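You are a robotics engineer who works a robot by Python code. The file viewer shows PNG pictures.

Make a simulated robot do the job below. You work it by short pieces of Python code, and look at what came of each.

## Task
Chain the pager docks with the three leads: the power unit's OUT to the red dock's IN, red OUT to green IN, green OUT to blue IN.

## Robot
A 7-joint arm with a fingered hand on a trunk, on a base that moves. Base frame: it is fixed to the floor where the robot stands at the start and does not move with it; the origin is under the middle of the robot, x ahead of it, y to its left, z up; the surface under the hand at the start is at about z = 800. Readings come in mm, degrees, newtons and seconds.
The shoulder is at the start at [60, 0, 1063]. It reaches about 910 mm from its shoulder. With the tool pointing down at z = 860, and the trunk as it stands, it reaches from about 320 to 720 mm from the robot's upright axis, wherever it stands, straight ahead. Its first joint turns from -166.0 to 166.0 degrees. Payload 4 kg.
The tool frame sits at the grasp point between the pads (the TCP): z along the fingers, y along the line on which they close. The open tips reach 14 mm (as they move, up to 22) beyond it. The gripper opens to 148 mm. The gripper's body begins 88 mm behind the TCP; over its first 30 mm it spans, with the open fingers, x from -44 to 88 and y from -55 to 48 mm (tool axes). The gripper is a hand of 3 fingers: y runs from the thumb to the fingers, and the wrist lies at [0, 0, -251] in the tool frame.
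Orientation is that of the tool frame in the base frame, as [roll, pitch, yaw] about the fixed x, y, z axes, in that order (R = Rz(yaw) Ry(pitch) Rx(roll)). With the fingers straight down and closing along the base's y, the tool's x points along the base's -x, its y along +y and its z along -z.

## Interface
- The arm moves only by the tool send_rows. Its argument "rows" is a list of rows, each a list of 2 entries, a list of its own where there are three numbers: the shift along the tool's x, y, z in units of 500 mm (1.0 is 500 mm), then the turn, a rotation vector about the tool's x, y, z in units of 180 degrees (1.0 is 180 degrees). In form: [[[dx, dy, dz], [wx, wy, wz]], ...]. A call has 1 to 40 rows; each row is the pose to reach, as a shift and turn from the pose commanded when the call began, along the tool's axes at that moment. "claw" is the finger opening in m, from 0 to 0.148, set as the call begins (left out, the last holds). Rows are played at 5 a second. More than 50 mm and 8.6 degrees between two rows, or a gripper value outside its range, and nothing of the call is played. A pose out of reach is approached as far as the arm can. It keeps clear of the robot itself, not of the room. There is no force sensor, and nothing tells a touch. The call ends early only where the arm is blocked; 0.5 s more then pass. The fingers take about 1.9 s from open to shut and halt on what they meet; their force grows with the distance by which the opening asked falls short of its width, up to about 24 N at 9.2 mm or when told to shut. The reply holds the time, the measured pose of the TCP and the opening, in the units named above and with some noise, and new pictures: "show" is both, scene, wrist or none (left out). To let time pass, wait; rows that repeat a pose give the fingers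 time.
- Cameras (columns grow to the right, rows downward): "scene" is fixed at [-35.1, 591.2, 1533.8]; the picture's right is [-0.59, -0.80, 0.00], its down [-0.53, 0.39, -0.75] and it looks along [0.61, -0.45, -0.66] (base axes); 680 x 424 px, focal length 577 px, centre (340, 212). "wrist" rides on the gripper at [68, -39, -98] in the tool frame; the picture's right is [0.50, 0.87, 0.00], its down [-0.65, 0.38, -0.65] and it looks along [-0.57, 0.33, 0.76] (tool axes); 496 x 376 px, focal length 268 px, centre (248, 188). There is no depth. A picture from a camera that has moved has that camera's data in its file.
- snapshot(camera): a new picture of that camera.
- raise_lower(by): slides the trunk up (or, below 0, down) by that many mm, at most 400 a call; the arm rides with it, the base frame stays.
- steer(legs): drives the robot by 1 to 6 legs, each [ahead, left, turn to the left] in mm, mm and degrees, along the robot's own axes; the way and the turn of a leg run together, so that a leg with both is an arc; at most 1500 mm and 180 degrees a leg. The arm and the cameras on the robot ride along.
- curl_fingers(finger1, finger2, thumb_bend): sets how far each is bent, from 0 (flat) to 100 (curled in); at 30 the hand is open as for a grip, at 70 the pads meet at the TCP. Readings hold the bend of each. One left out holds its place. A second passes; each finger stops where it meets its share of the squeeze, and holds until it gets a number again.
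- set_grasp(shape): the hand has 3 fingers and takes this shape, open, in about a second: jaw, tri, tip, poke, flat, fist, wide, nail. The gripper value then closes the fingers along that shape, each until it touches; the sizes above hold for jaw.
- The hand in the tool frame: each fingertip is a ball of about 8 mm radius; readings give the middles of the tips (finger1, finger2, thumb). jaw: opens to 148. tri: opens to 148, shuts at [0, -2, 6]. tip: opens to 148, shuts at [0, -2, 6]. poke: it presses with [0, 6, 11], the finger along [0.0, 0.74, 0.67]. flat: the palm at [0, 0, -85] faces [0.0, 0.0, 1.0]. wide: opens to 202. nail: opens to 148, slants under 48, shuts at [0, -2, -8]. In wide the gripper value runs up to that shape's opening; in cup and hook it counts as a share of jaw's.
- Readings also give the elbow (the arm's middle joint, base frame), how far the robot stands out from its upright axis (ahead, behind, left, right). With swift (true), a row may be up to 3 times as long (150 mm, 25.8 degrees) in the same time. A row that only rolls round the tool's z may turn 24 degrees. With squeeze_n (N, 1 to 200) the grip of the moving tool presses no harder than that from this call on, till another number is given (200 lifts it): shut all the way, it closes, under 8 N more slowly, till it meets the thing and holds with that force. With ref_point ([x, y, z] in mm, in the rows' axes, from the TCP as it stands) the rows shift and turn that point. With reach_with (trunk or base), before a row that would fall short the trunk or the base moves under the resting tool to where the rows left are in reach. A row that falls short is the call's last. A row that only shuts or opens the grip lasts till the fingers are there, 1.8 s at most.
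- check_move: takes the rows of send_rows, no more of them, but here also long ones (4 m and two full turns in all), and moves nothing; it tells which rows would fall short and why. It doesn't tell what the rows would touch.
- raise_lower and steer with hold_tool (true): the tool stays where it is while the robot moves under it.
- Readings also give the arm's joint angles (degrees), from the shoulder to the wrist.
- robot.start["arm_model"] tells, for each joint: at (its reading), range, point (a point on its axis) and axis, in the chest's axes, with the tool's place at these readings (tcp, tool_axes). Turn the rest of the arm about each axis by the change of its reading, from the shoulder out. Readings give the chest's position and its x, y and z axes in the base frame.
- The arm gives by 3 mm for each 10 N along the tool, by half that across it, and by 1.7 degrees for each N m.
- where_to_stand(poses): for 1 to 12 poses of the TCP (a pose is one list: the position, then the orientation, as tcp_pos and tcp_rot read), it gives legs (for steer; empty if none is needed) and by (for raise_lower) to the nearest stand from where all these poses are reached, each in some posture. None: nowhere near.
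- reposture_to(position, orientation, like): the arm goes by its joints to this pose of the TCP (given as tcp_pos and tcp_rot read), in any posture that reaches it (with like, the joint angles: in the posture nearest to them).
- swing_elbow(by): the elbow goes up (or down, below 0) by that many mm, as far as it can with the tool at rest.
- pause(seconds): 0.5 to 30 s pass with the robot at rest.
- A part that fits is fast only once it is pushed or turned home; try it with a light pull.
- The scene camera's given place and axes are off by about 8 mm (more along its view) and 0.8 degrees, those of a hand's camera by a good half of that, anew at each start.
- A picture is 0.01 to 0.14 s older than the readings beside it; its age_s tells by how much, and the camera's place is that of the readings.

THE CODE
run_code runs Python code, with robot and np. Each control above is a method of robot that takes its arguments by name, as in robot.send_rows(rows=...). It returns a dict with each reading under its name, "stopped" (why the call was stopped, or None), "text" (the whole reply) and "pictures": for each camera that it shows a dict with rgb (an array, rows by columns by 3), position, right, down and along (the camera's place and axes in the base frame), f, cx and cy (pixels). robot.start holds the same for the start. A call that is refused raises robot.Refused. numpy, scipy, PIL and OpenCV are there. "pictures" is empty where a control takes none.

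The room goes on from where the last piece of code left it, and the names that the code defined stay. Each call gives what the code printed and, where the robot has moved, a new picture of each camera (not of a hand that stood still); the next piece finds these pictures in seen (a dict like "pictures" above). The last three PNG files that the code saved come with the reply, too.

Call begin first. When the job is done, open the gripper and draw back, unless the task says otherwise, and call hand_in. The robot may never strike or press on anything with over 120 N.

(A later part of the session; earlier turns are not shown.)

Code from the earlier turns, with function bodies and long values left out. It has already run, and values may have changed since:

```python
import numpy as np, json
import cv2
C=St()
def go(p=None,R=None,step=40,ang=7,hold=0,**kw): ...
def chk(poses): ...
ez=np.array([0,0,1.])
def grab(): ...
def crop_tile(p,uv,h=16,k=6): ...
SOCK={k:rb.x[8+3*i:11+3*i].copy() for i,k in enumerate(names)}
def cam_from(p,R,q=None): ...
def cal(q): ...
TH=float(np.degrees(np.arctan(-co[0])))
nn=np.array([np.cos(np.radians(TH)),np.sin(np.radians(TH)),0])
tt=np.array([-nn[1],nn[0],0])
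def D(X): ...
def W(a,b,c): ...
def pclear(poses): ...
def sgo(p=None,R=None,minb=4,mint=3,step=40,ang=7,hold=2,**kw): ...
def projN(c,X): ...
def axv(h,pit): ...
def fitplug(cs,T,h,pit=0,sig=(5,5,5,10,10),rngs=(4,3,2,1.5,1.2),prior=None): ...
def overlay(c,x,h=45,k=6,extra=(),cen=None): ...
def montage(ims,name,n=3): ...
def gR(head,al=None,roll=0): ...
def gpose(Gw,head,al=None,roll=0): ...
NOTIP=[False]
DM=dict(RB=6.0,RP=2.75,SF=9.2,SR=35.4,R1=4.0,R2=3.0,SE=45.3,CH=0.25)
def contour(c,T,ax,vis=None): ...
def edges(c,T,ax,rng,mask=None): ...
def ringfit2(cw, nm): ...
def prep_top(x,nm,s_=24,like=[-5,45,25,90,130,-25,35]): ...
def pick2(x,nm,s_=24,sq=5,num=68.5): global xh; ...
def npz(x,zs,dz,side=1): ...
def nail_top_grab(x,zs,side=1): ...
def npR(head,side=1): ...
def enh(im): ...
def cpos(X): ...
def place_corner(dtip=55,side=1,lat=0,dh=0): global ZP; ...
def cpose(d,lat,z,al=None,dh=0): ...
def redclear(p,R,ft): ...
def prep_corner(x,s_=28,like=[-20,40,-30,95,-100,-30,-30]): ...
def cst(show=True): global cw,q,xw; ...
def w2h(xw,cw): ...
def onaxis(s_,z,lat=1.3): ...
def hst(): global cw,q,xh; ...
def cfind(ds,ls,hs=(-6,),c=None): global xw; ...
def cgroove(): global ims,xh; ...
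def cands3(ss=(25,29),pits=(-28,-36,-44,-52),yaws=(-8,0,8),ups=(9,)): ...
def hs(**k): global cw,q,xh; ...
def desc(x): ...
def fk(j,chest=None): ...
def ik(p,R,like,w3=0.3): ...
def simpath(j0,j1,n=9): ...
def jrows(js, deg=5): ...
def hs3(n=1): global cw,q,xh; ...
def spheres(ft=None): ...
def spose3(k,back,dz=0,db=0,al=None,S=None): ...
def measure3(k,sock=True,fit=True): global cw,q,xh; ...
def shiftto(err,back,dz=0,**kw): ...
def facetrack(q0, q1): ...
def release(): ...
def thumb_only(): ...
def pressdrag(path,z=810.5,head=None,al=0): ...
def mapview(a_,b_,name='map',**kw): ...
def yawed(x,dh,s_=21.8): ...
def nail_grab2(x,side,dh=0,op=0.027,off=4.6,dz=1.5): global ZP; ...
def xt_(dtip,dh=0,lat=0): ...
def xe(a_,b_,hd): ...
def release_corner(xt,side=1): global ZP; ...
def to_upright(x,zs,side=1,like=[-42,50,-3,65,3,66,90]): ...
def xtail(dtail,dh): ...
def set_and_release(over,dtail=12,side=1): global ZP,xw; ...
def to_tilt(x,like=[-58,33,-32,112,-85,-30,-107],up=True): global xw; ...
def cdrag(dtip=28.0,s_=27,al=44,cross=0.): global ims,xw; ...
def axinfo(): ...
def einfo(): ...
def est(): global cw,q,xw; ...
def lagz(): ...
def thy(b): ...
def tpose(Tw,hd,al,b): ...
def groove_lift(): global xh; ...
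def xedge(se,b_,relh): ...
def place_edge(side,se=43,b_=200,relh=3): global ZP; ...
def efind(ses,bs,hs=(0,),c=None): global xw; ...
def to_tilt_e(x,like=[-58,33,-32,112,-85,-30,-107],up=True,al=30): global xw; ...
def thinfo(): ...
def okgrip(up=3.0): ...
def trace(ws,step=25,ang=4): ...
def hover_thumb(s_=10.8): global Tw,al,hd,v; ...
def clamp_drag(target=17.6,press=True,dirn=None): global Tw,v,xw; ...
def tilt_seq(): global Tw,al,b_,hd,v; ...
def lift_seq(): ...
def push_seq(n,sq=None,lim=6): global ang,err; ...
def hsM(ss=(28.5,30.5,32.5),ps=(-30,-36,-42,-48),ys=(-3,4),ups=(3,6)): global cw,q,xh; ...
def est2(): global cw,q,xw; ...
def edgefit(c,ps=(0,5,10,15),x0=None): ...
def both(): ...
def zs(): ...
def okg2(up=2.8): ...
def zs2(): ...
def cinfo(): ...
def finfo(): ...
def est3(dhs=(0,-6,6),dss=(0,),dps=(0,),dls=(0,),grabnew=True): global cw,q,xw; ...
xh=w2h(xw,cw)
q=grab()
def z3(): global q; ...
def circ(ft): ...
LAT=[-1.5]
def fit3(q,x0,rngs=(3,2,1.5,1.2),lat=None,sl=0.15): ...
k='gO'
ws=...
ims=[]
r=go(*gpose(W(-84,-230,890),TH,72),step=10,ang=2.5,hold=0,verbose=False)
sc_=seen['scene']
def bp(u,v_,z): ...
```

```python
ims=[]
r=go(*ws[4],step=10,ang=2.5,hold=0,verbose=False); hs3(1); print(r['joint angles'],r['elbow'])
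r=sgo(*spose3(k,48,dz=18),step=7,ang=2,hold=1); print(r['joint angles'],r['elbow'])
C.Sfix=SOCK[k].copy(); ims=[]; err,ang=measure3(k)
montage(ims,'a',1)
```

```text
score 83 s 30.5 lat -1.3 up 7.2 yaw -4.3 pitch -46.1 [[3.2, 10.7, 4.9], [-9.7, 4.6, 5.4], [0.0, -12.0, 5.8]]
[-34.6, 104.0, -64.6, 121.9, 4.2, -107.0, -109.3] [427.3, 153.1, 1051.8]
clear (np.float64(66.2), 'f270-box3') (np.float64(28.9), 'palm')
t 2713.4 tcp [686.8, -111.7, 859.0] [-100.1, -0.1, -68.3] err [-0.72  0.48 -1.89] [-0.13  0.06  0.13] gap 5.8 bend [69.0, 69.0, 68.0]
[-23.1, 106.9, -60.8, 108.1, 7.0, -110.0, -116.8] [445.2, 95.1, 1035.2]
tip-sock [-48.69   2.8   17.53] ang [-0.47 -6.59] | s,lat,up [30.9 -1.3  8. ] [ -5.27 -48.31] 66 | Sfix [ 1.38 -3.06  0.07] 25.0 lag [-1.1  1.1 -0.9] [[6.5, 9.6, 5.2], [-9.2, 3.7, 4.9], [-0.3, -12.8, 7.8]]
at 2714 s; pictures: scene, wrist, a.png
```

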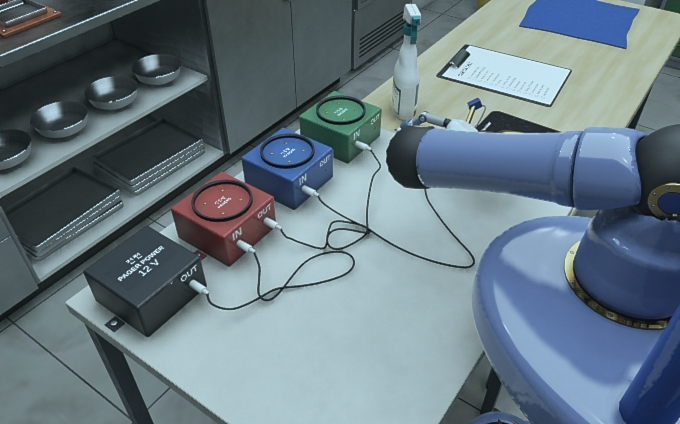

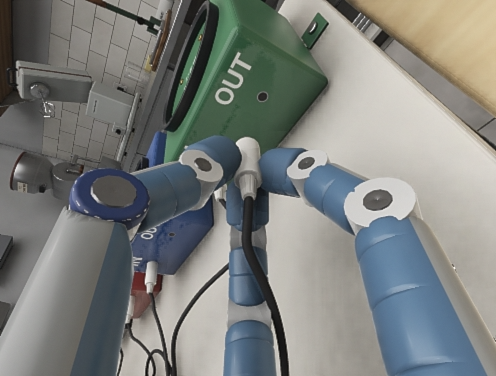

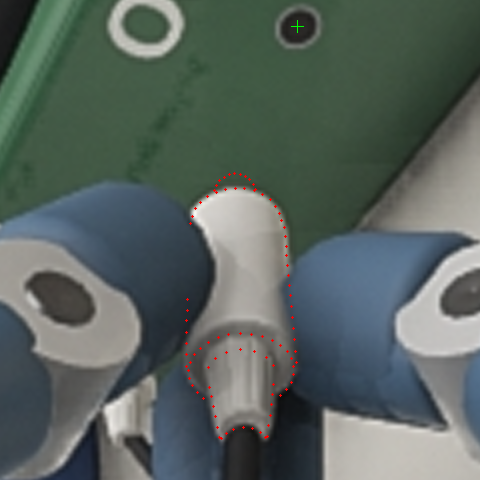

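```python
ims=[]; NOTIP[0]=True
print(circ(q['r']['fingertips']))
hsM(ss=(30,32),ps=(-43,-47,-51),ys=(-6,0),ups=(7,8.5)); print(q['r']['fingertips'],circ(q['r']['fingertips']))
montage(ims,'a',2)
```

```text
(array([ 1.58, -1.14]), np.float64(11.812488721119824))
score 70 s 31.5 lat -1.3 up 8.4 yaw -3.2 pitch -50.7
score 68 s 31.6 lat -1.3 up 8.4 yaw -2.8 pitch -50.9
score 67 s 30.6 lat -1.3 up 8.1 yaw -6.6 pitch -47.9
score 67 s 31.7 lat -1.3 up 8.4 yaw -2.5 pitch -51.0
[[6.5, 9.6, 5.2], [-9.2, 3.7, 4.9], [-0.3, -12.8, 7.8]] (array([ 1.58, -1.14]), np.float64(11.812488721119824))
at 2714 s; pictures: scene, wrist, a.png
```

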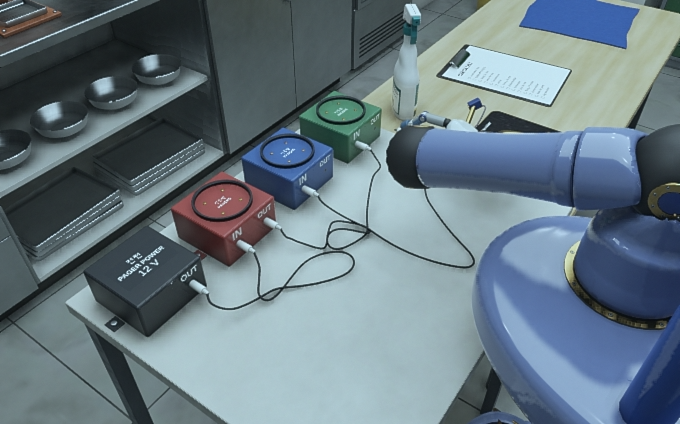

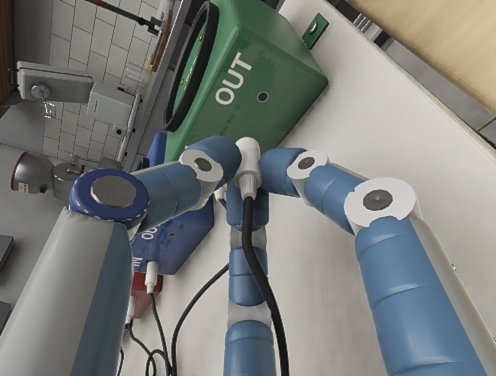

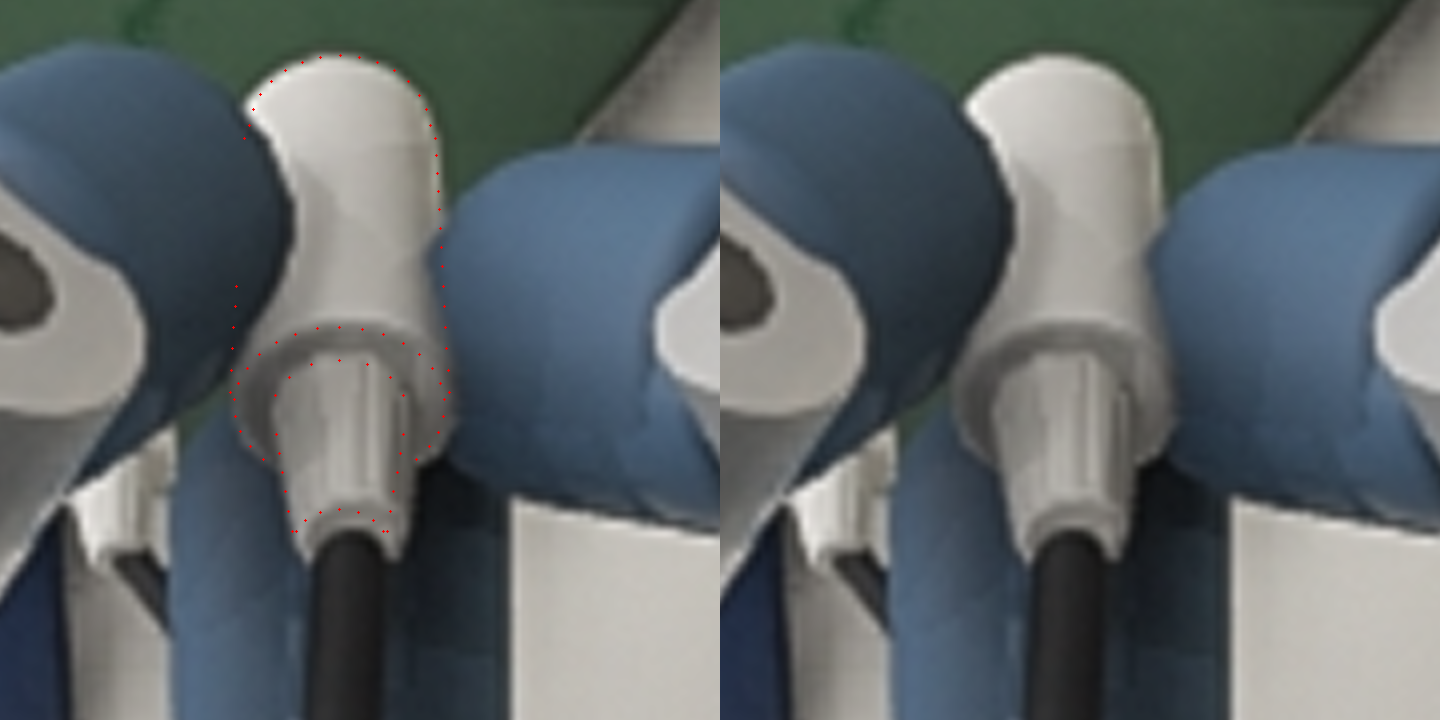

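```python
ims=[]; AH=80.5; LAT[0]=-1.5
r=sgo(*spose3(k,30,dz=2,S=C.Sfix),step=4,ang=2,hold=1); print(r['joint angles'],r['elbow'])
err,ang=measure3(k)
shiftto(err*[1,.9,.9],20); err,ang=measure3(k)
montage(ims,'a',2)
```

```text
clear (np.float64(46.4), 'f270-box3') (np.float64(13.3), 'palm')
t 2715.6 tcp [706.3, -109.3, 846.4] [-99.8, 0.0, -69.4] err [0.92 0.03 0.28] [-0.11  0.28 -0.04] gap 5.7 bend [69.0, 69.0, 68.0]
[-23.0, 107.2, -59.7, 104.0, 8.0, -105.6, -117.7] [447.4, 93.4, 1030.5]
tip-sock [-28.98  -0.18   2.74] ang [ 0.44 -9.12] | s,lat,up [31.4 -1.5  8.6] [ -2.5  -51.24] 57 | Sfix [ 0.27 -2.81 -0.71] 25.0 lag [ 0.   1.  -0.5] [[6.5, 9.6, 5.2], [-9.2, 3.7, 4.9], [-0.3, -12.8, 7.8]]
tip-sock [-20.44  -0.11   0.28] ang [ 0.49 -9.01] | s,lat,up [31.3 -1.5  8.6] [ -2.56 -51.39] 58 | Sfix [ 0.69 -2.72 -0.76] 25.0 lag [-0.   0.3 -0.4] [[6.5, 9.6, 5.2], [-9.2, 3.7, 4.9], [-0.3, -12.8, 7.8]]
at 2717 s; pictures: scene, wrist, a.png
```

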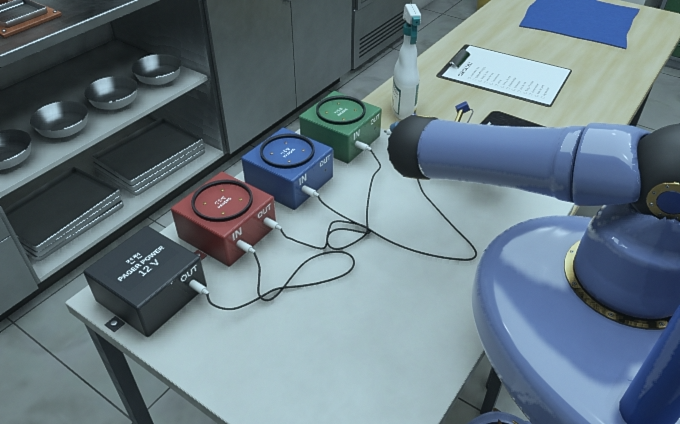

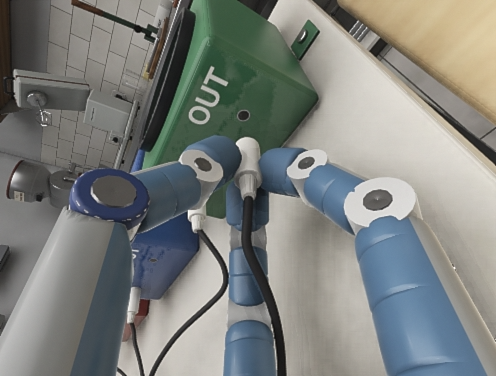

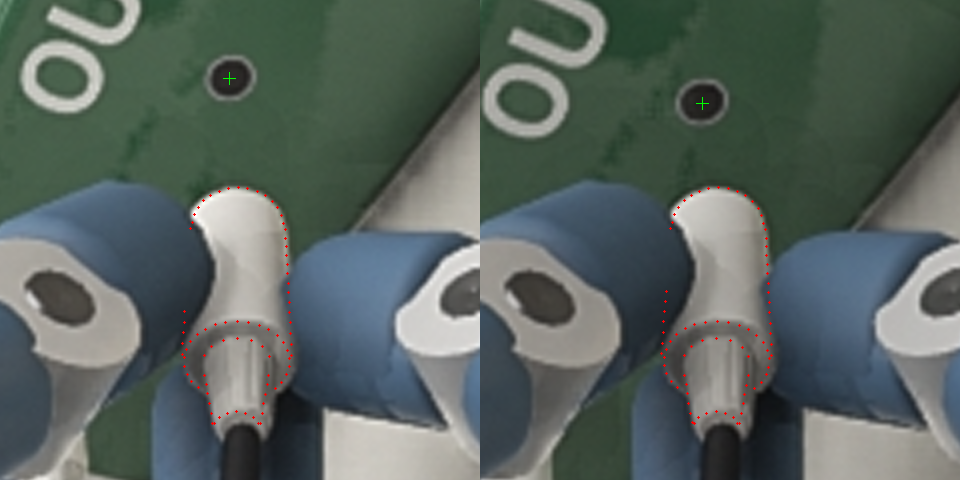

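```python
qsA=[grab() for i in range(5)]
qa_=dict(qsA[-1]); qa_['rgb']=np.mean([x['rgb'].astype(float) for x in qsA],0).round().astype(np.uint8)
cH=cam_from(np.zeros(3),gR(0),qa_)
def big(x=None,kk=12,cen=(248,168),h=36):
    im=qa_['rgb'][cen[1]-h:cen[1]+h,cen[0]-26:cen[0]+26].astype(float); im=np.clip((im-30)*255/200,0,255).astype(np.uint8)
    im=np.ascontiguousarray(cv2.resize(im,None,fx=kk,fy=kk,interpolation=cv2.INTER_CUBIC))
    if x is not None:
        c0=dict(cH); c0['rgb']=None
        for uv in projN(cH,contour(c0,x[:3],axv(*x[3:]))[0]): cv2.circle(im,tuple(np.round((uv-[cen[0]-26,cen[1]-h])*kk-.5).astype(int).tolist()),2,(255,0,0),-1)
    return im
montage([big(),big(xh)],'a',2); print(DM,qa_['r']['fingertips'])
```

```text
{'RB': 6.0, 'RP': 2.75, 'SF': np.float64(8.996134051157874), 'SR': np.float64(35.5275901274198), 'R1': np.float64(3.6530023134630016), 'R2': np.float64(2.3281886243340817), 'SE': np.float64(45.46153628458525), 'CH': np.float64(0.26660862621677944)} [[6.5, 9.6, 5.2], [-9.2, 3.7, 4.9], [-0.3, -12.8, 7.8]]
at 2719 s; pictures: scene, wrist, a.png
```

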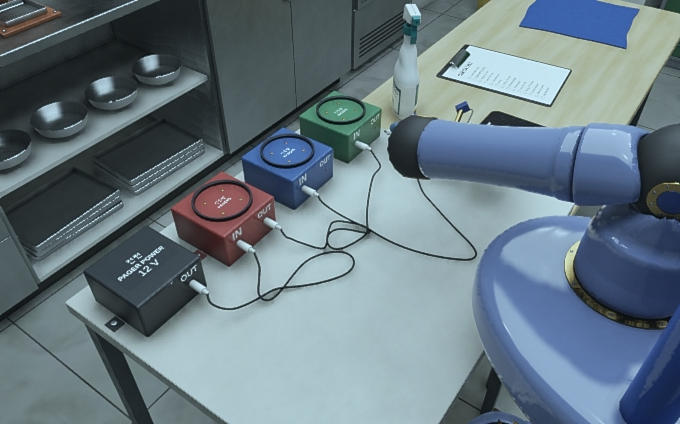

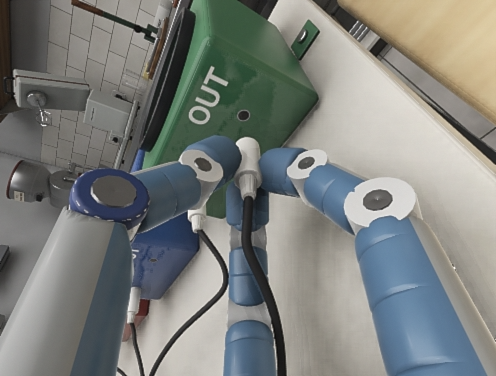

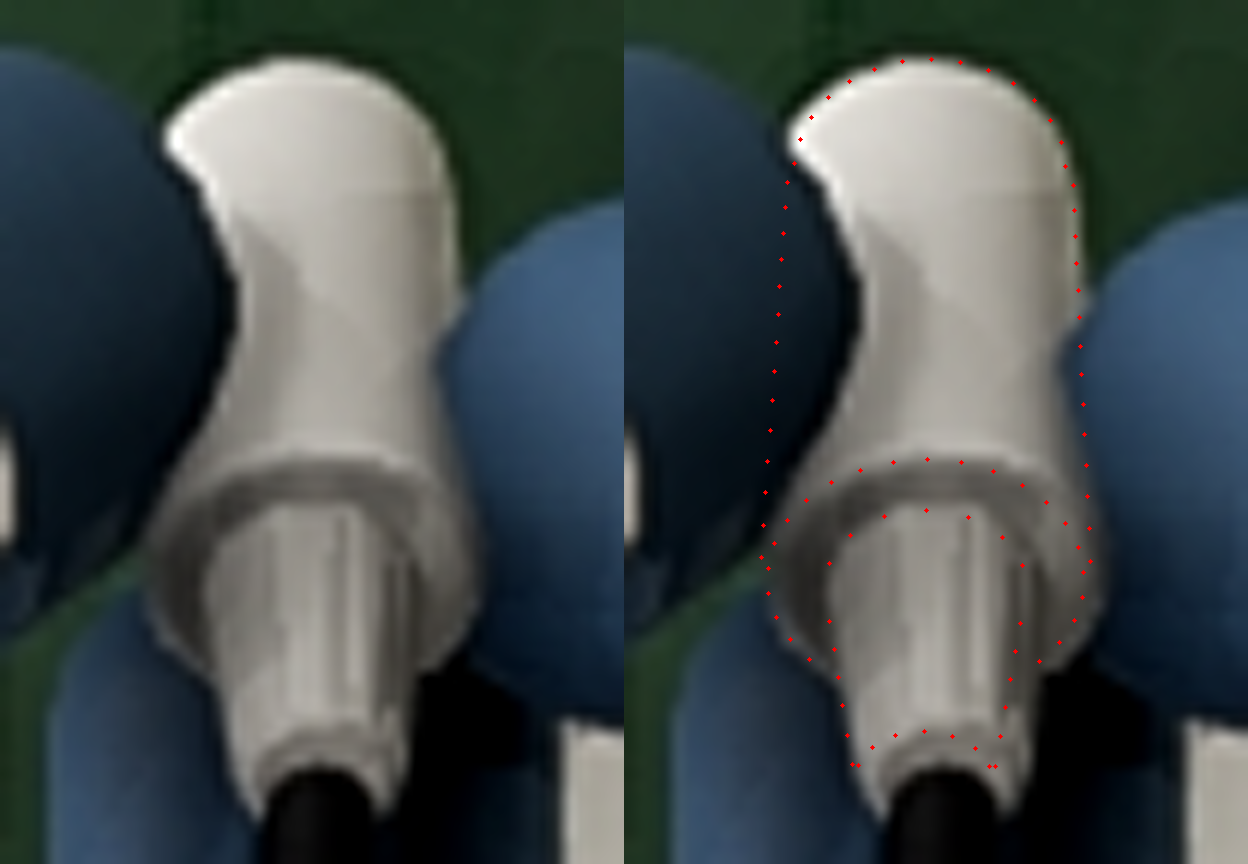

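```python
ims=[]
err,ang=measure3(k); ims=[]
for back,g in ((13,.8),(8,.7),(6,.6)):
    shiftto(err*[1,g,g],back); err,ang=measure3(k)
montage(ims,'a',3)
```

```text
tip-sock [-20.41  -0.01   0.32] ang [ 0.51 -9.01] | s,lat,up [31.3 -1.5  8.6] [ -2.54 -51.39] 59 | Sfix [ 0.66 -2.82 -0.8 ] 25.0 lag [-0.   0.4 -0.4] [[6.5, 9.6, 5.2], [-9.2, 3.7, 4.9], [-0.3, -12.8, 7.8]]
tip-sock [-12.43  -0.12  -0.55] ang [ 0.38 -8.99] | s,lat,up [31.3 -1.5  8.6] [ -2.68 -51.35] 58 | Sfix [ 0.07 -2.75 -0.16] 25.0 lag [ 0.4  1.  -0.9] [[6.5, 9.6, 5.2], [-9.2, 3.7, 4.9], [-0.3, -12.8, 7.8]]
tip-sock [-8.16  0.48 -0.44] ang [ 0.57 -9.06] | s,lat,up [31.3 -1.5  8.6] [ -2.42 -51.37] 59 | Sfix [ 0.24 -3.19  0.1 ] 25.0 lag [-0.   1.1 -2.1] [[6.5, 9.6, 5.2], [-9.2, 3.7, 4.9], [-0.3, -12.8, 7.8]]
tip-sock [-6.71 -0.09 -0.26] ang [ 0.56 -9.09] | s,lat,up [31.3 -1.5  8.6] [ -2.42 -51.42] 62 | Sfix [ 0.94 -2.9   0.15] 24.5 lag [-0.3  0.4 -1.5] [[6.5, 9.6, 5.2], [-9.2, 3.7, 4.9], [-0.3, -12.8, 7.8]]
at 2722 s; pictures: scene, wrist, a.png
```

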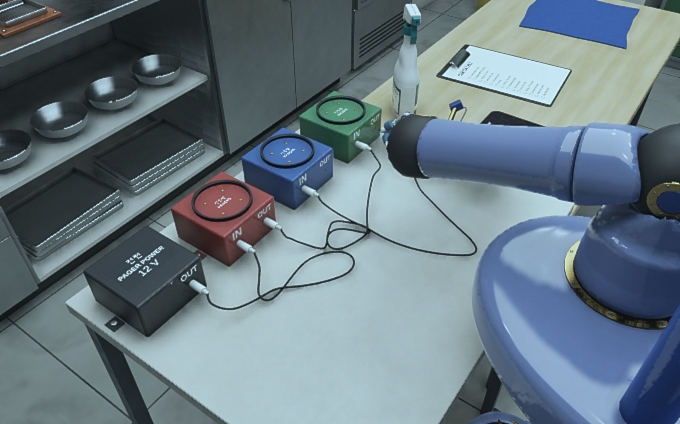

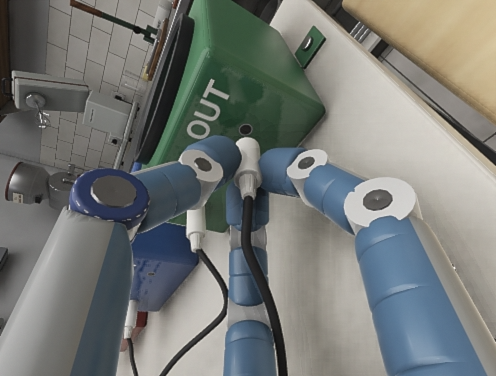

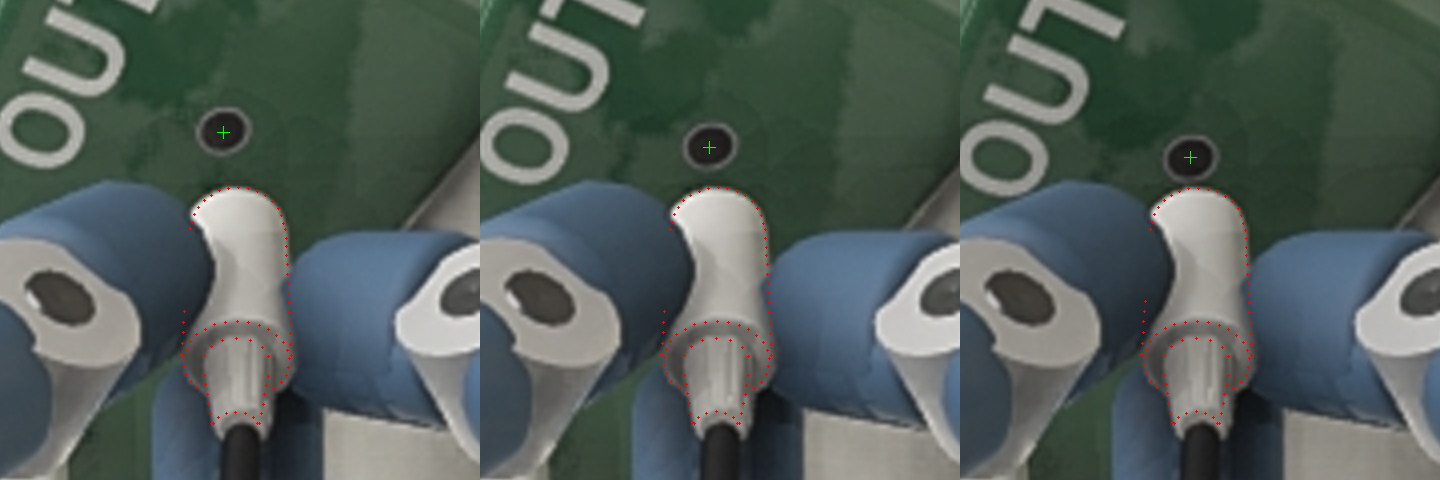

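```python
ims=[]
shiftto(err*[1,.7,.7],2.3); err,ang=measure3(k,sock=False); qs=[q]
for i in range(3):
    go(C.p+nn*2,step=1,hold=2,verbose=False); s0=desc(xh)[0]; a0=ang.copy(); err,ang=measure3(k,sock=False); f_=facetrack(qs[-1],q); print('   face',f_,'plug %.2f'%(f_[0]+desc(xh)[0]-s0)); qs.append(q)
    if abs(ang[0])>5 or ang[1]<-11.5 or abs(desc(xh)[0]-s0)>1.2: print('STOP'); break
montage(ims,'a',4)
```

```text
tip-sock [-2.21  0.06 -0.12] ang [ 0.75 -9.1 ] | s,lat,up [31.4 -1.5  8.6] [ -2.19 -51.49] 64 | Sfix [ 0.94 -2.9   0.15] 0 lag [-0.3  1.2 -0.7] [[6.5, 9.6, 5.2], [-9.2, 3.7, 4.9], [-0.3, -12.8, 7.8]]
tip-sock [-0.27 -0.03 -0.07] ang [ 0.59 -9.05] | s,lat,up [31.3 -1.5  8.6] [ -2.42 -51.38] 63 | Sfix [ 0.94 -2.9   0.15] 0 lag [-0.5  0.5 -1.1] [[6.5, 9.6, 5.2], [-9.2, 3.7, 4.9], [-0.3, -12.8, 7.8]]
   face [ 1.61 -0.03  0.23] plug 1.56
tip-sock [ 1.73 -0.05 -0.13] ang [ 0.48 -9.15] | s,lat,up [31.3 -1.5  8.6] [ -2.49 -51.51] 65 | Sfix [ 0.94 -2.9   0.15] 0 lag [-0.9  1.  -0.3] [[6.5, 9.6, 5.2], [-9.2, 3.7, 4.9], [-0.3, -12.8, 7.8]]
   face [2.28 0.35 0.41] plug 2.27
tip-sock [ 3.51 -0.31 -1.99] ang [ -0.02 -12.71] | s,lat,up [30.9 -1.5  8.6] [ -3.5  -54.91] 69 | Sfix [ 0.94 -2.9   0.15] 0 lag [ 0.   1.5 -1. ] [[6.5, 9.6, 5.2], [-9.2, 3.7, 4.9], [-0.3, -12.8, 7.8]]
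   face [ 1.46 -0.17  0.05] plug 1.09
STOP
at 2727 s; pictures: scene, wrist, a.png
```

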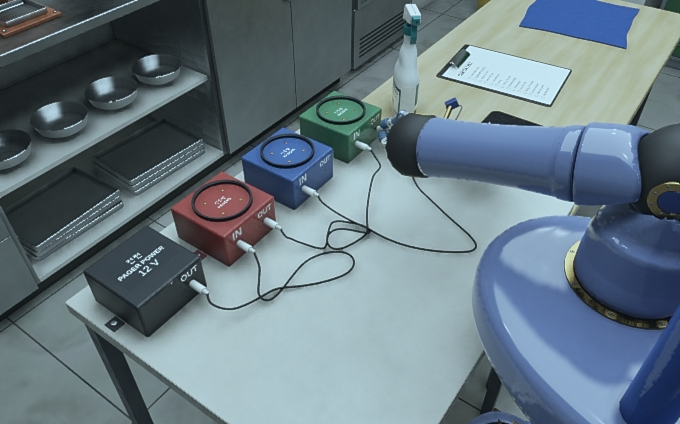

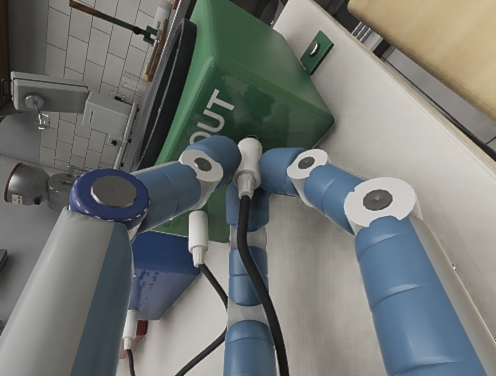

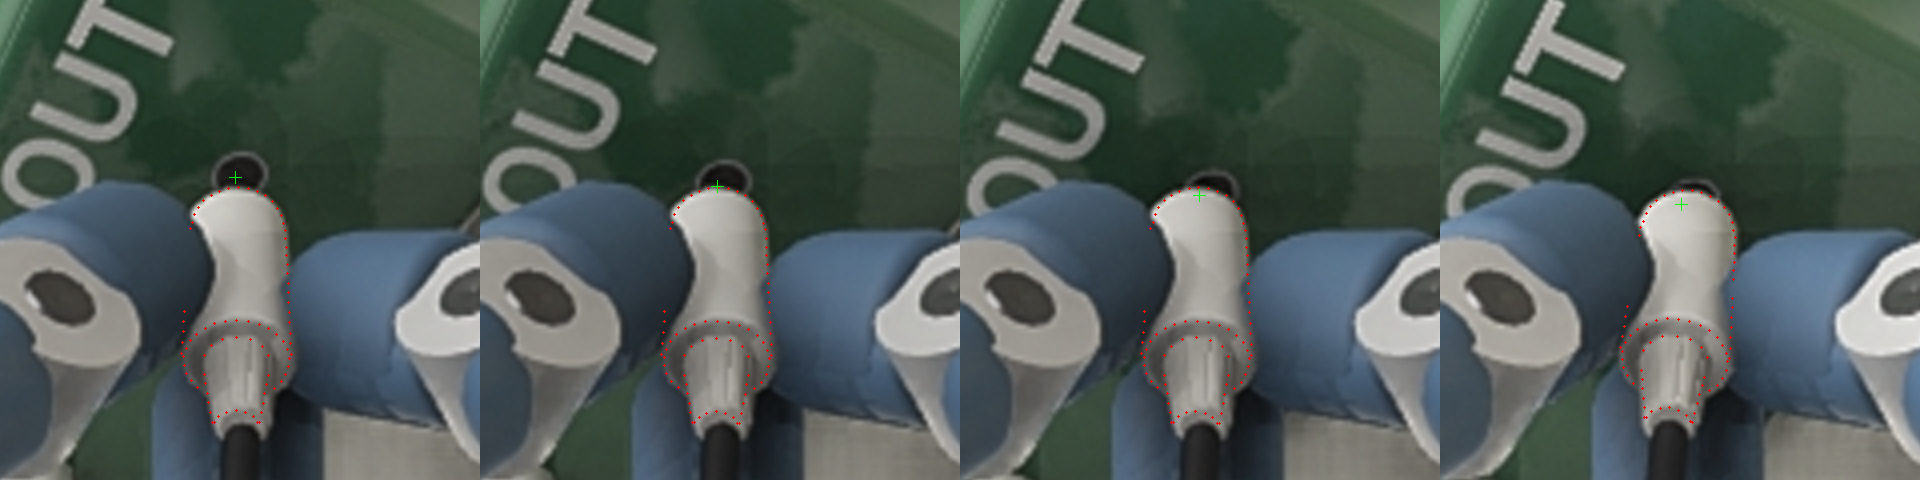

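```python
ims=[]
print(C.p,pclear([(C.p-ez*6,C.R)]))
for i in range(3):
    go(C.p-ez*1.6+nn*0.2-tt*0.15,step=.8,hold=2,verbose=False); s0=desc(xh)[0]; err,ang=measure3(k,sock=False); qs.append(q)
    if abs(ang[0])>6 or ang[1]<-14 or abs(desc(xh)[0]-s0)>1.5: print('STOP'); break
montage(ims,'a',3)
```

```text
[737.02 -98.66 844.23] ((np.float64(13.0), 'f270-box3'), (np.float64(5.4), 'palm'))
tip-sock [ 3.86  0.24 -2.37] ang [  1.37 -10.66] | s,lat,up [31.1 -1.5  8.8] [ -1.24 -52.99] 64 | Sfix [ 0.94 -2.9   0.15] 0 lag [ 0.3  0.5 -0.8] [[6.5, 9.6, 5.2], [-9.2, 3.7, 4.9], [-0.3, -12.8, 7.8]]
tip-sock [ 4.59  0.25 -2.15] ang [ 1.66 -6.63] | s,lat,up [32.  -1.5  8.5] [ -0.75 -49.08] 70 | Sfix [ 0.94 -2.9   0.15] 0 lag [-1.9  0.6 -1.2] [[6.5, 9.6, 5.2], [-9.2, 3.7, 4.9], [-0.3, -12.8, 7.8]]
tip-sock [ 5.1   0.42 -2.33] ang [ 2.24 -3.28] | s,lat,up [32.6 -1.5  8.1] [  0.12 -45.77] 70 | Sfix [ 0.94 -2.9   0.15] 0 lag [-1.4  1.   0.3] [[6.5, 9.6, 5.2], [-9.2, 3.7, 4.9], [-0.3, -12.8, 7.8]]
at 2731 s; pictures: scene, wrist, a.png
```

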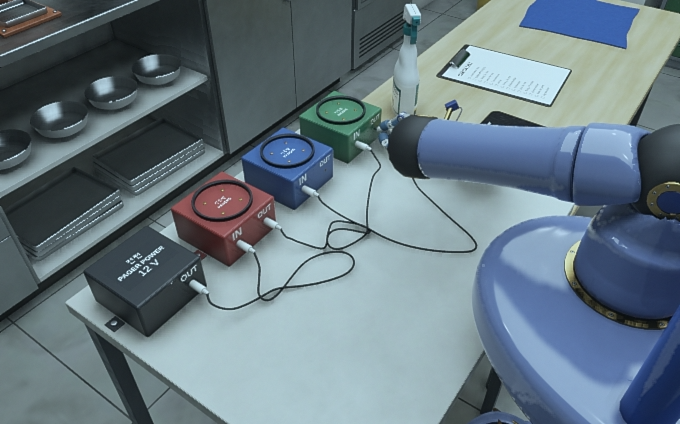

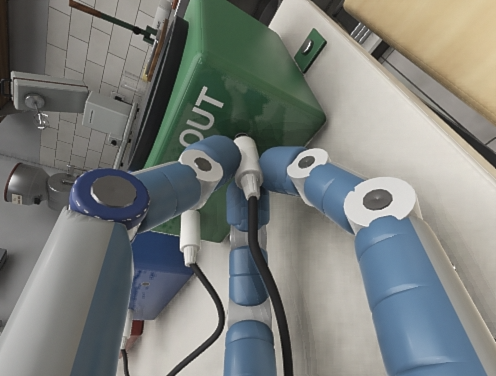

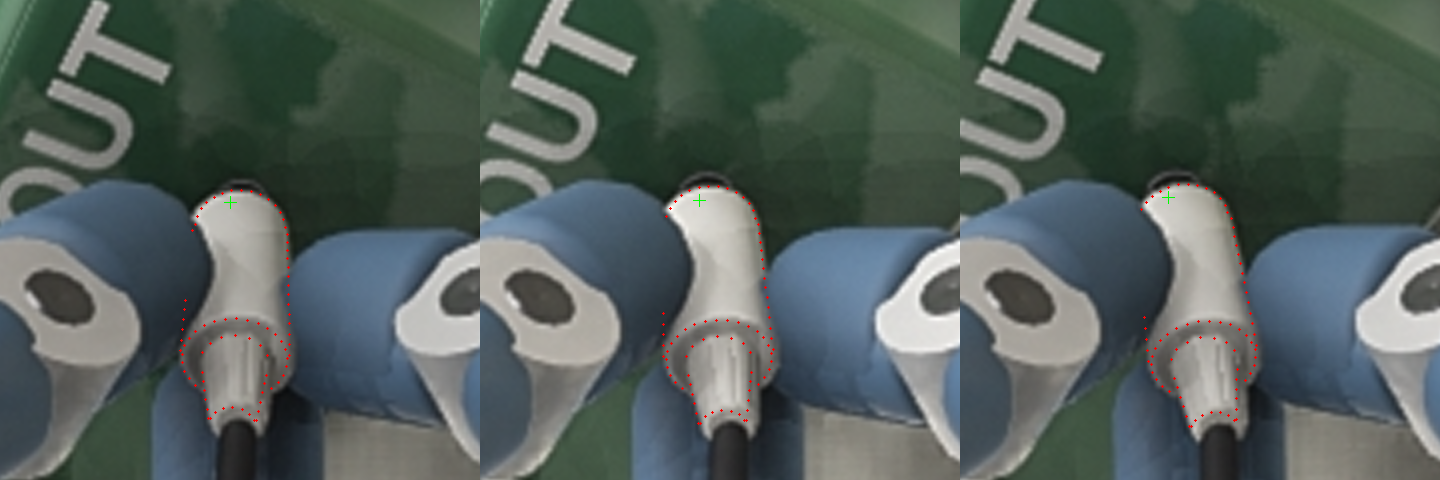

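```python
ims=[]
go(C.p-ez*1.0+tt*0.7,step=.7,hold=2,verbose=False); err,ang=measure3(k,sock=False); qs.append(q)
ok=push_seq(2)
montage(ims,'a',3); print(pclear([(C.p,C.R)]))
```

```text
tip-sock [ 5.04  0.5  -2.64] ang [ 1.16 -1.86] | s,lat,up [32.7 -1.5  8. ] [ -1.4  -44.38] 66 | Sfix [ 0.94 -2.9   0.15] 0 lag [-1.2  0.1 -0.6] [[6.5, 9.6, 5.2], [-9.2, 3.7, 4.9], [-0.3, -12.8, 7.8]]
tip-sock [ 6.69  0.47 -2.47] ang [ 0.29 -0.74] | s,lat,up [32.5 -1.5  7.9] [ -2.53 -43.31] 69 | Sfix [ 0.94 -2.9   0.15] 0 lag [-1.4  0.3 -0. ] [[6.5, 9.6, 5.2], [-7.3, 3.8, 5.2], [-0.3, -12.8, 7.8]]
   face [ 1.25  0.35 -0.51] plug 1.04
tip-sock [ 8.16  0.33 -2.57] ang [-0.42 -0.57] | s,lat,up [32.1 -1.5  7.9] [ -3.52 -43.09] 66 | Sfix [ 0.94 -2.9   0.15] 0 lag [-1.9  0.9 -0. ] [[5.4, 8.9, 5.0], [-7.3, 3.8, 5.2], [-0.3, -12.8, 7.8]]
   face [1.45 0.24 0.01] plug 0.97
((np.float64(8.4), 'f270-box3'), (np.float64(5.1), 'palm'))
at 2735 s; pictures: scene, wrist, a.png
```

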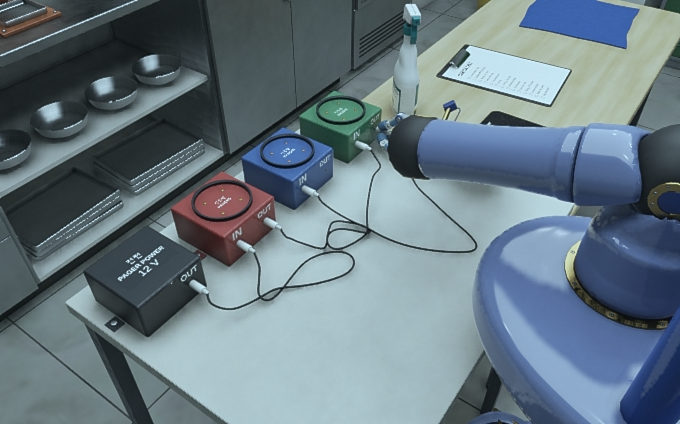

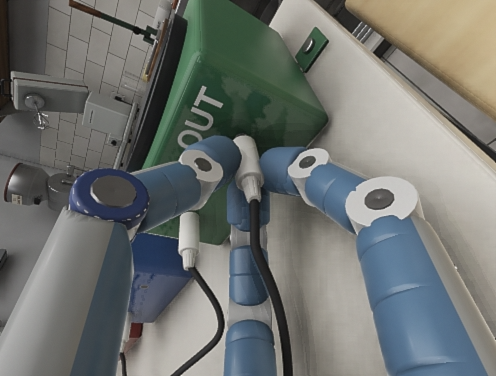

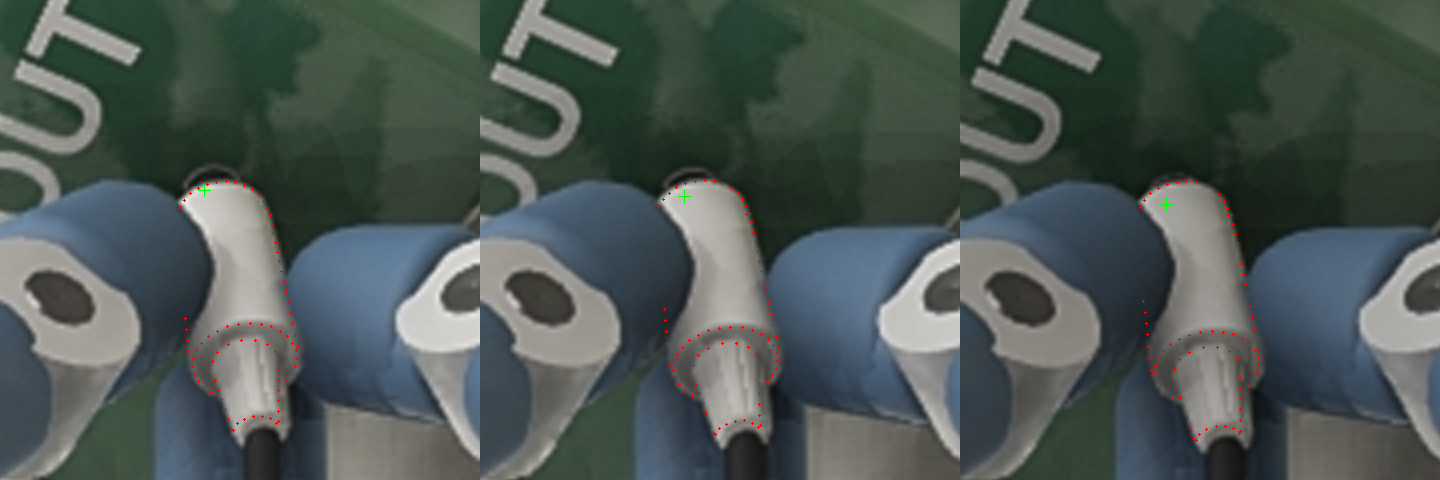

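```python
ims=[]
ok=push_seq(1,8); print(circ(q['r']['fingertips']))
z3(); ims[-1]=cv2.resize(ims[-1],(480,480))
montage(ims,'a',3)
```

```text
tip-sock [ 7.92  0.22 -2.48] ang [-0.63 -1.16] | s,lat,up [31.7 -1.5  8.3] [ -3.85 -43.68] 69 | Sfix [ 0.94 -2.9   0.15] 0 lag [-1.7  1.1 -0. ] [[5.4, 8.9, 5.0], [-7.3, 3.8, 5.2], [-0.3, -12.8, 7.8]]
tip-sock [10.08  0.58 -2.83] ang [-0.11 -1.14] | s,lat,up [31.9 -1.5  8.2] [ -3.11 -43.67] 65 | Sfix [ 0.94 -2.9   0.15] 0 lag [-3.5  0.8  0.1] [[5.6, 9.4, 6.2], [-7.3, 3.8, 5.2], [-0.3, -12.8, 7.8]]
   face [ 0.14 -0.19 -0.06] plug 0.29
(array([ 2.77, -1.73]), np.float64(11.485949790405476))
[[5.6, 9.4, 6.2], [-7.3, 3.8, 5.2], [-0.3, -12.8, 7.8]] [69.0, 70.0, 68.0]
at 2738 s; pictures: scene, wrist, a.png
```

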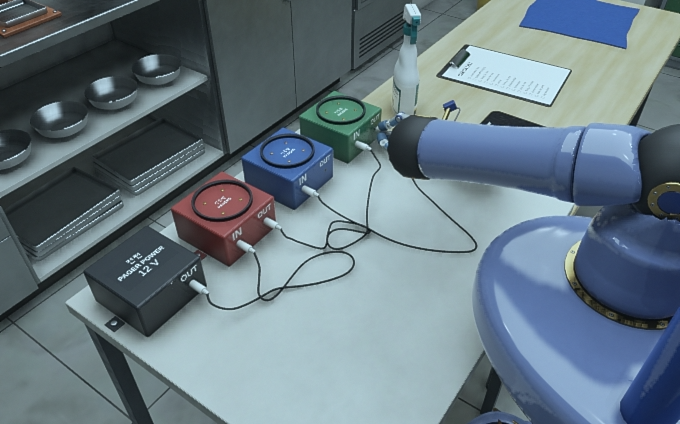

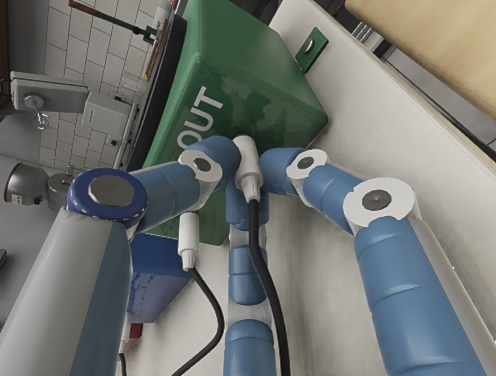

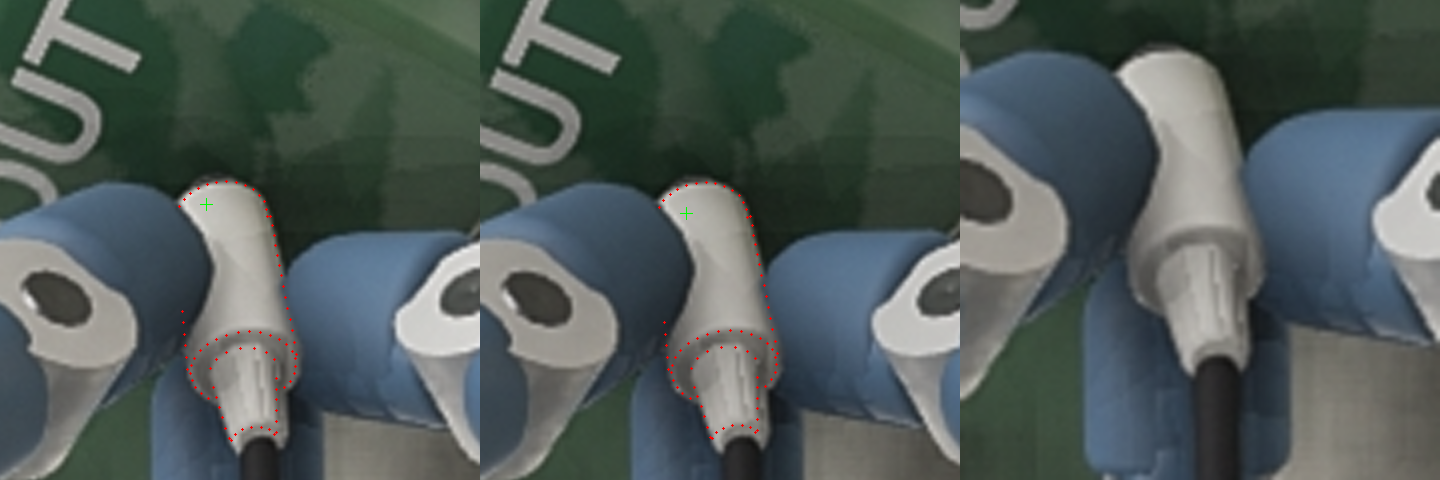

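```python
ims=[]
ok=push_seq(1,12); print(circ(q['r']['fingertips']))
if ok and circ(q['r']['fingertips'])[0][0]<4.5: ok=push_seq(1); print(circ(q['r']['fingertips']))
montage(ims,'a',3)
```

```text
tip-sock [10.24  0.47 -3.02] ang [-0.28 -2.16] | s,lat,up [31.9 -1.5  8.5] [ -3.45 -44.7 ] 68 | Sfix [ 0.94 -2.9   0.15] 0 lag [-3.5  0.3  0.2] [[5.0, 9.3, 6.1], [-8.1, 2.6, 3.7], [-0.3, -12.8, 7.8]]
tip-sock [12.46  1.35 -3.67] ang [ 1.02 -1.13] | s,lat,up [32.2 -1.5  7.8] [ -1.57 -43.75] 64 | Sfix [ 0.94 -2.9   0.15] 0 lag [-4.2 -0.2 -0.2] [[5.0, 9.3, 6.1], [-5.7, 4.3, 4.3], [-0.4, -12.8, 6.2]]
   face [ 0.92 -0.29 -0.06] plug 1.25
(array([ 3.82, -2.12]), np.float64(11.48201932141586))
tip-sock [14.27  2.08 -4.16] ang [ 1.41 -0.98] | s,lat,up [32.1 -1.5  7.5] [ -0.84 -43.61] 65 | Sfix [ 0.94 -2.9   0.15] 0 lag [-5.5 -0.3  0.6] [[3.1, 9.0, 5.2], [-5.7, 4.3, 4.3], [0.3, -11.7, 6.5]]
   face [ 1.   -0.08 -0.05] plug 0.83
(array([ 3.07, -1.54]), np.float64(10.535599779053259))
at 2742 s; pictures: scene, wrist, a.png
```

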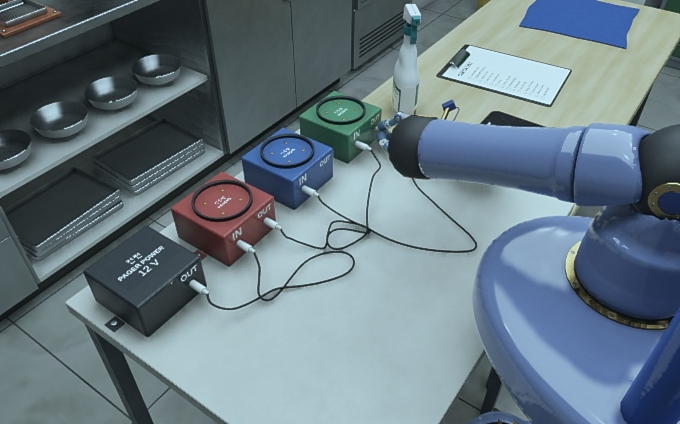

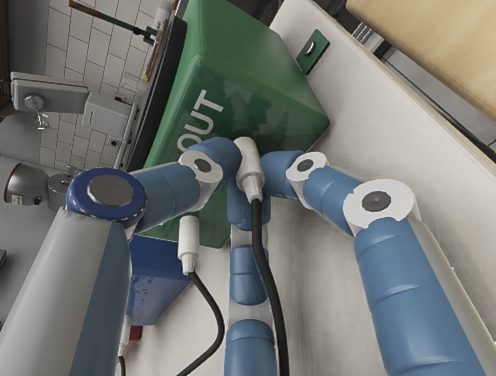

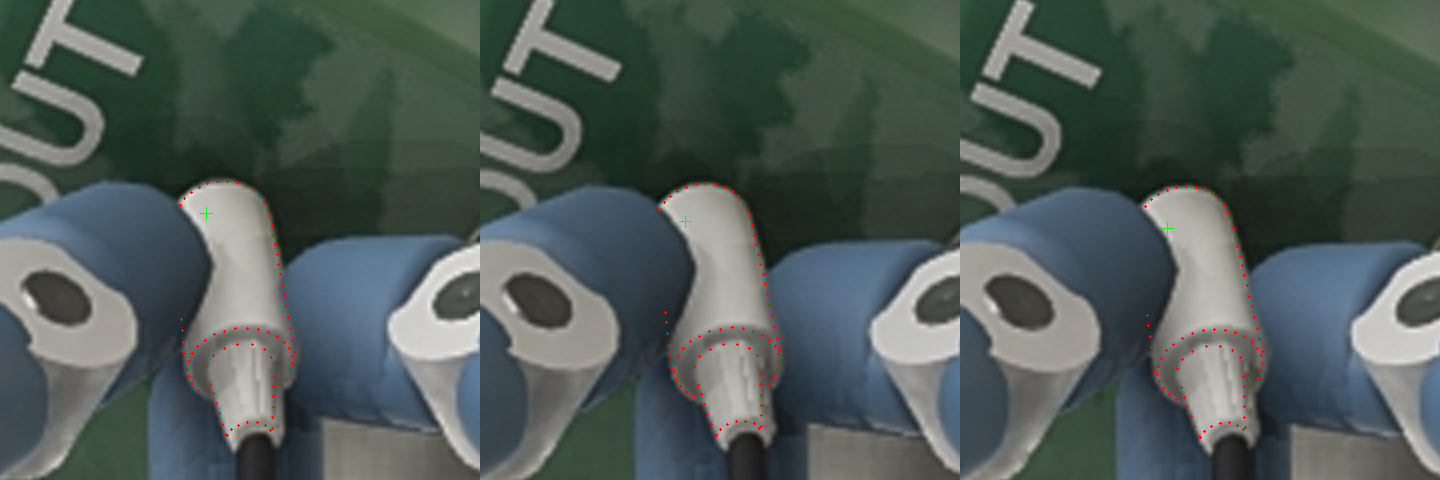

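```python
ims=[]; LAT[0]=-2.7
err,ang=measure3(k,sock=False); qs.append(q); ims=[]
ok=push_seq(1,15); print(circ(q['r']['fingertips']))
z3(); ims[-1]=cv2.resize(ims[-1],(480,480))
montage(ims,'a',3)
```

```text
tip-sock [12.51  1.2  -3.29] ang [ 2.12 -1.08] | s,lat,up [30.2 -2.7  8.3] [  0.14 -43.71] 69 | Sfix [ 0.94 -2.9   0.15] 0 lag [-5.4 -0.3  0.6] [[3.1, 9.0, 5.2], [-5.7, 4.3, 4.3], [0.3, -11.7, 6.5]]
tip-sock [12.97  0.25 -4.87] ang [ 0.58 -2.27] | s,lat,up [30.6 -2.7  7.4] [ -2.48 -44.94] 38 | Sfix [ 0.94 -2.9   0.15] 0 lag [-1.3  3.8  0.7] [[-2.9, 7.0, 1.3], [-3.5, -1.9, 2.5], [-0.3, -8.8, 4.6]]
tip-sock [15.93 -1.16 -6.89] ang [-2.6  -3.33] | s,lat,up [31.7 -2.7  6.5] [ -7.04 -45.84] 42 | Sfix [ 0.94 -2.9   0.15] 0 lag [-2.9  3.5  0.9] [[-2.9, 7.0, 1.3], [-3.5, -1.9, 2.5], [0.0, -8.9, 5.0]]
   face [ 0.46  0.01 -0.27] plug 1.55
(array([12.09,  1.52]), np.float64(15.959214955808003))
[[-2.9, 7.0, 1.3], [-3.5, -1.9, 2.5], [0.0, -8.9, 5.0]] [74.0, 73.0, 68.0]
at 2746 s; pictures: scene, wrist, a.png
```

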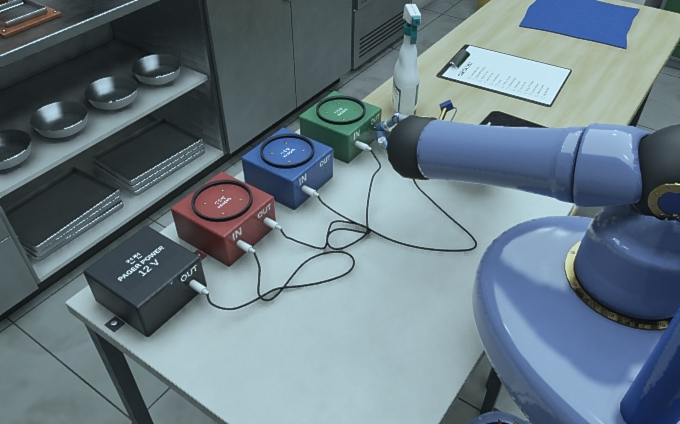

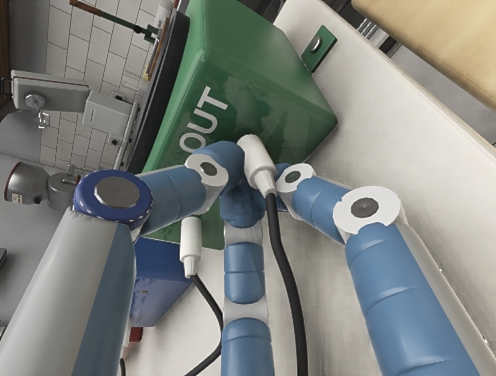

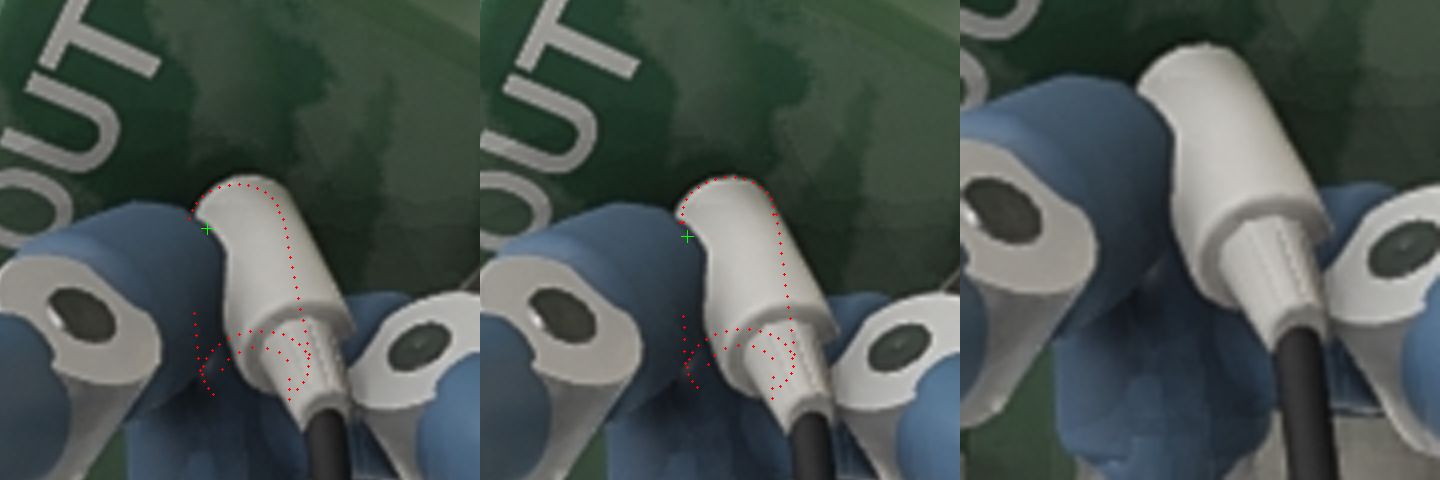

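```python
q=grab(); cw=cal(q); NOTIP[0]=True
print(q['r']['fingertips'],np.round(D(cw['tp'])-D(C.p),1))
def fitw(cw,starts,sig=(4,4,4,8,8)):
    res=[]
    for x0 in starts:
        y,e=fitplug([cw],x0[:3],x0[3],x0[4],sig=sig,rngs=(4,3,2,1.5,1.2))
        tgt,n2,w,vis,L=edges(cw,y[:3],axv(*y[3:]),1.2); r_=((projN(cw,contour(cw,y[:3],axv(*y[3:]),vis)[0])-tgt)*n2).sum(1); res.append(((w*np.exp(-r_**2/0.5)*((L=='rear')*2+1)).sum(),y))
    res.sort(key=lambda r:-r[0]); return res
S0=SOCK[k]-tt*2.3-ez*1.0
res=fitw(cw,[np.array([*(S0+nn*d_),TH+h_,p_]) for d_ in (5,8,11) for h_ in (0,6,12) for p_ in (0,-6)])
for sc,y in res[:6]: print(round(sc),np.round(D(y[:3])-D(SOCK[k]),1),np.round([y[3]-TH,y[4]],1))
montage([overlay(cw,res[0][1],h=45,k=8,cen=(255,165)),np.ascontiguousarray(crop_tile(cw,np.array([255,165]),45,8))],'a',2)
```

```text
[[-2.9, 7.0, 1.3], [-3.5, -1.9, 2.5], [0.0, -8.9, 5.0]] [-2.9  3.5  0.9]
code62:9: RuntimeWarning: invalid value encountered in sqrt
  ca=RB/dist; sa=np.sqrt(1-ca*ca)
82 [ 5.6 -2.4 -1.1] [10.5 -0.3]
79 [ 4.4 -2.9 -0.6] [11.1 -0.4]
60 [ 4.1 -2.5 -1.2] [13.7 -4.1]
55 [11.1 -0.5 -2.7] [5.2 3.9]
51 [ 5.4 -0.4 -3.2] [ 19.4 -10.5]
50 [10.1 -0.9 -2.6] [6.2 2.5]
at 2746 s; pictures: scene, wrist, a.png
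```

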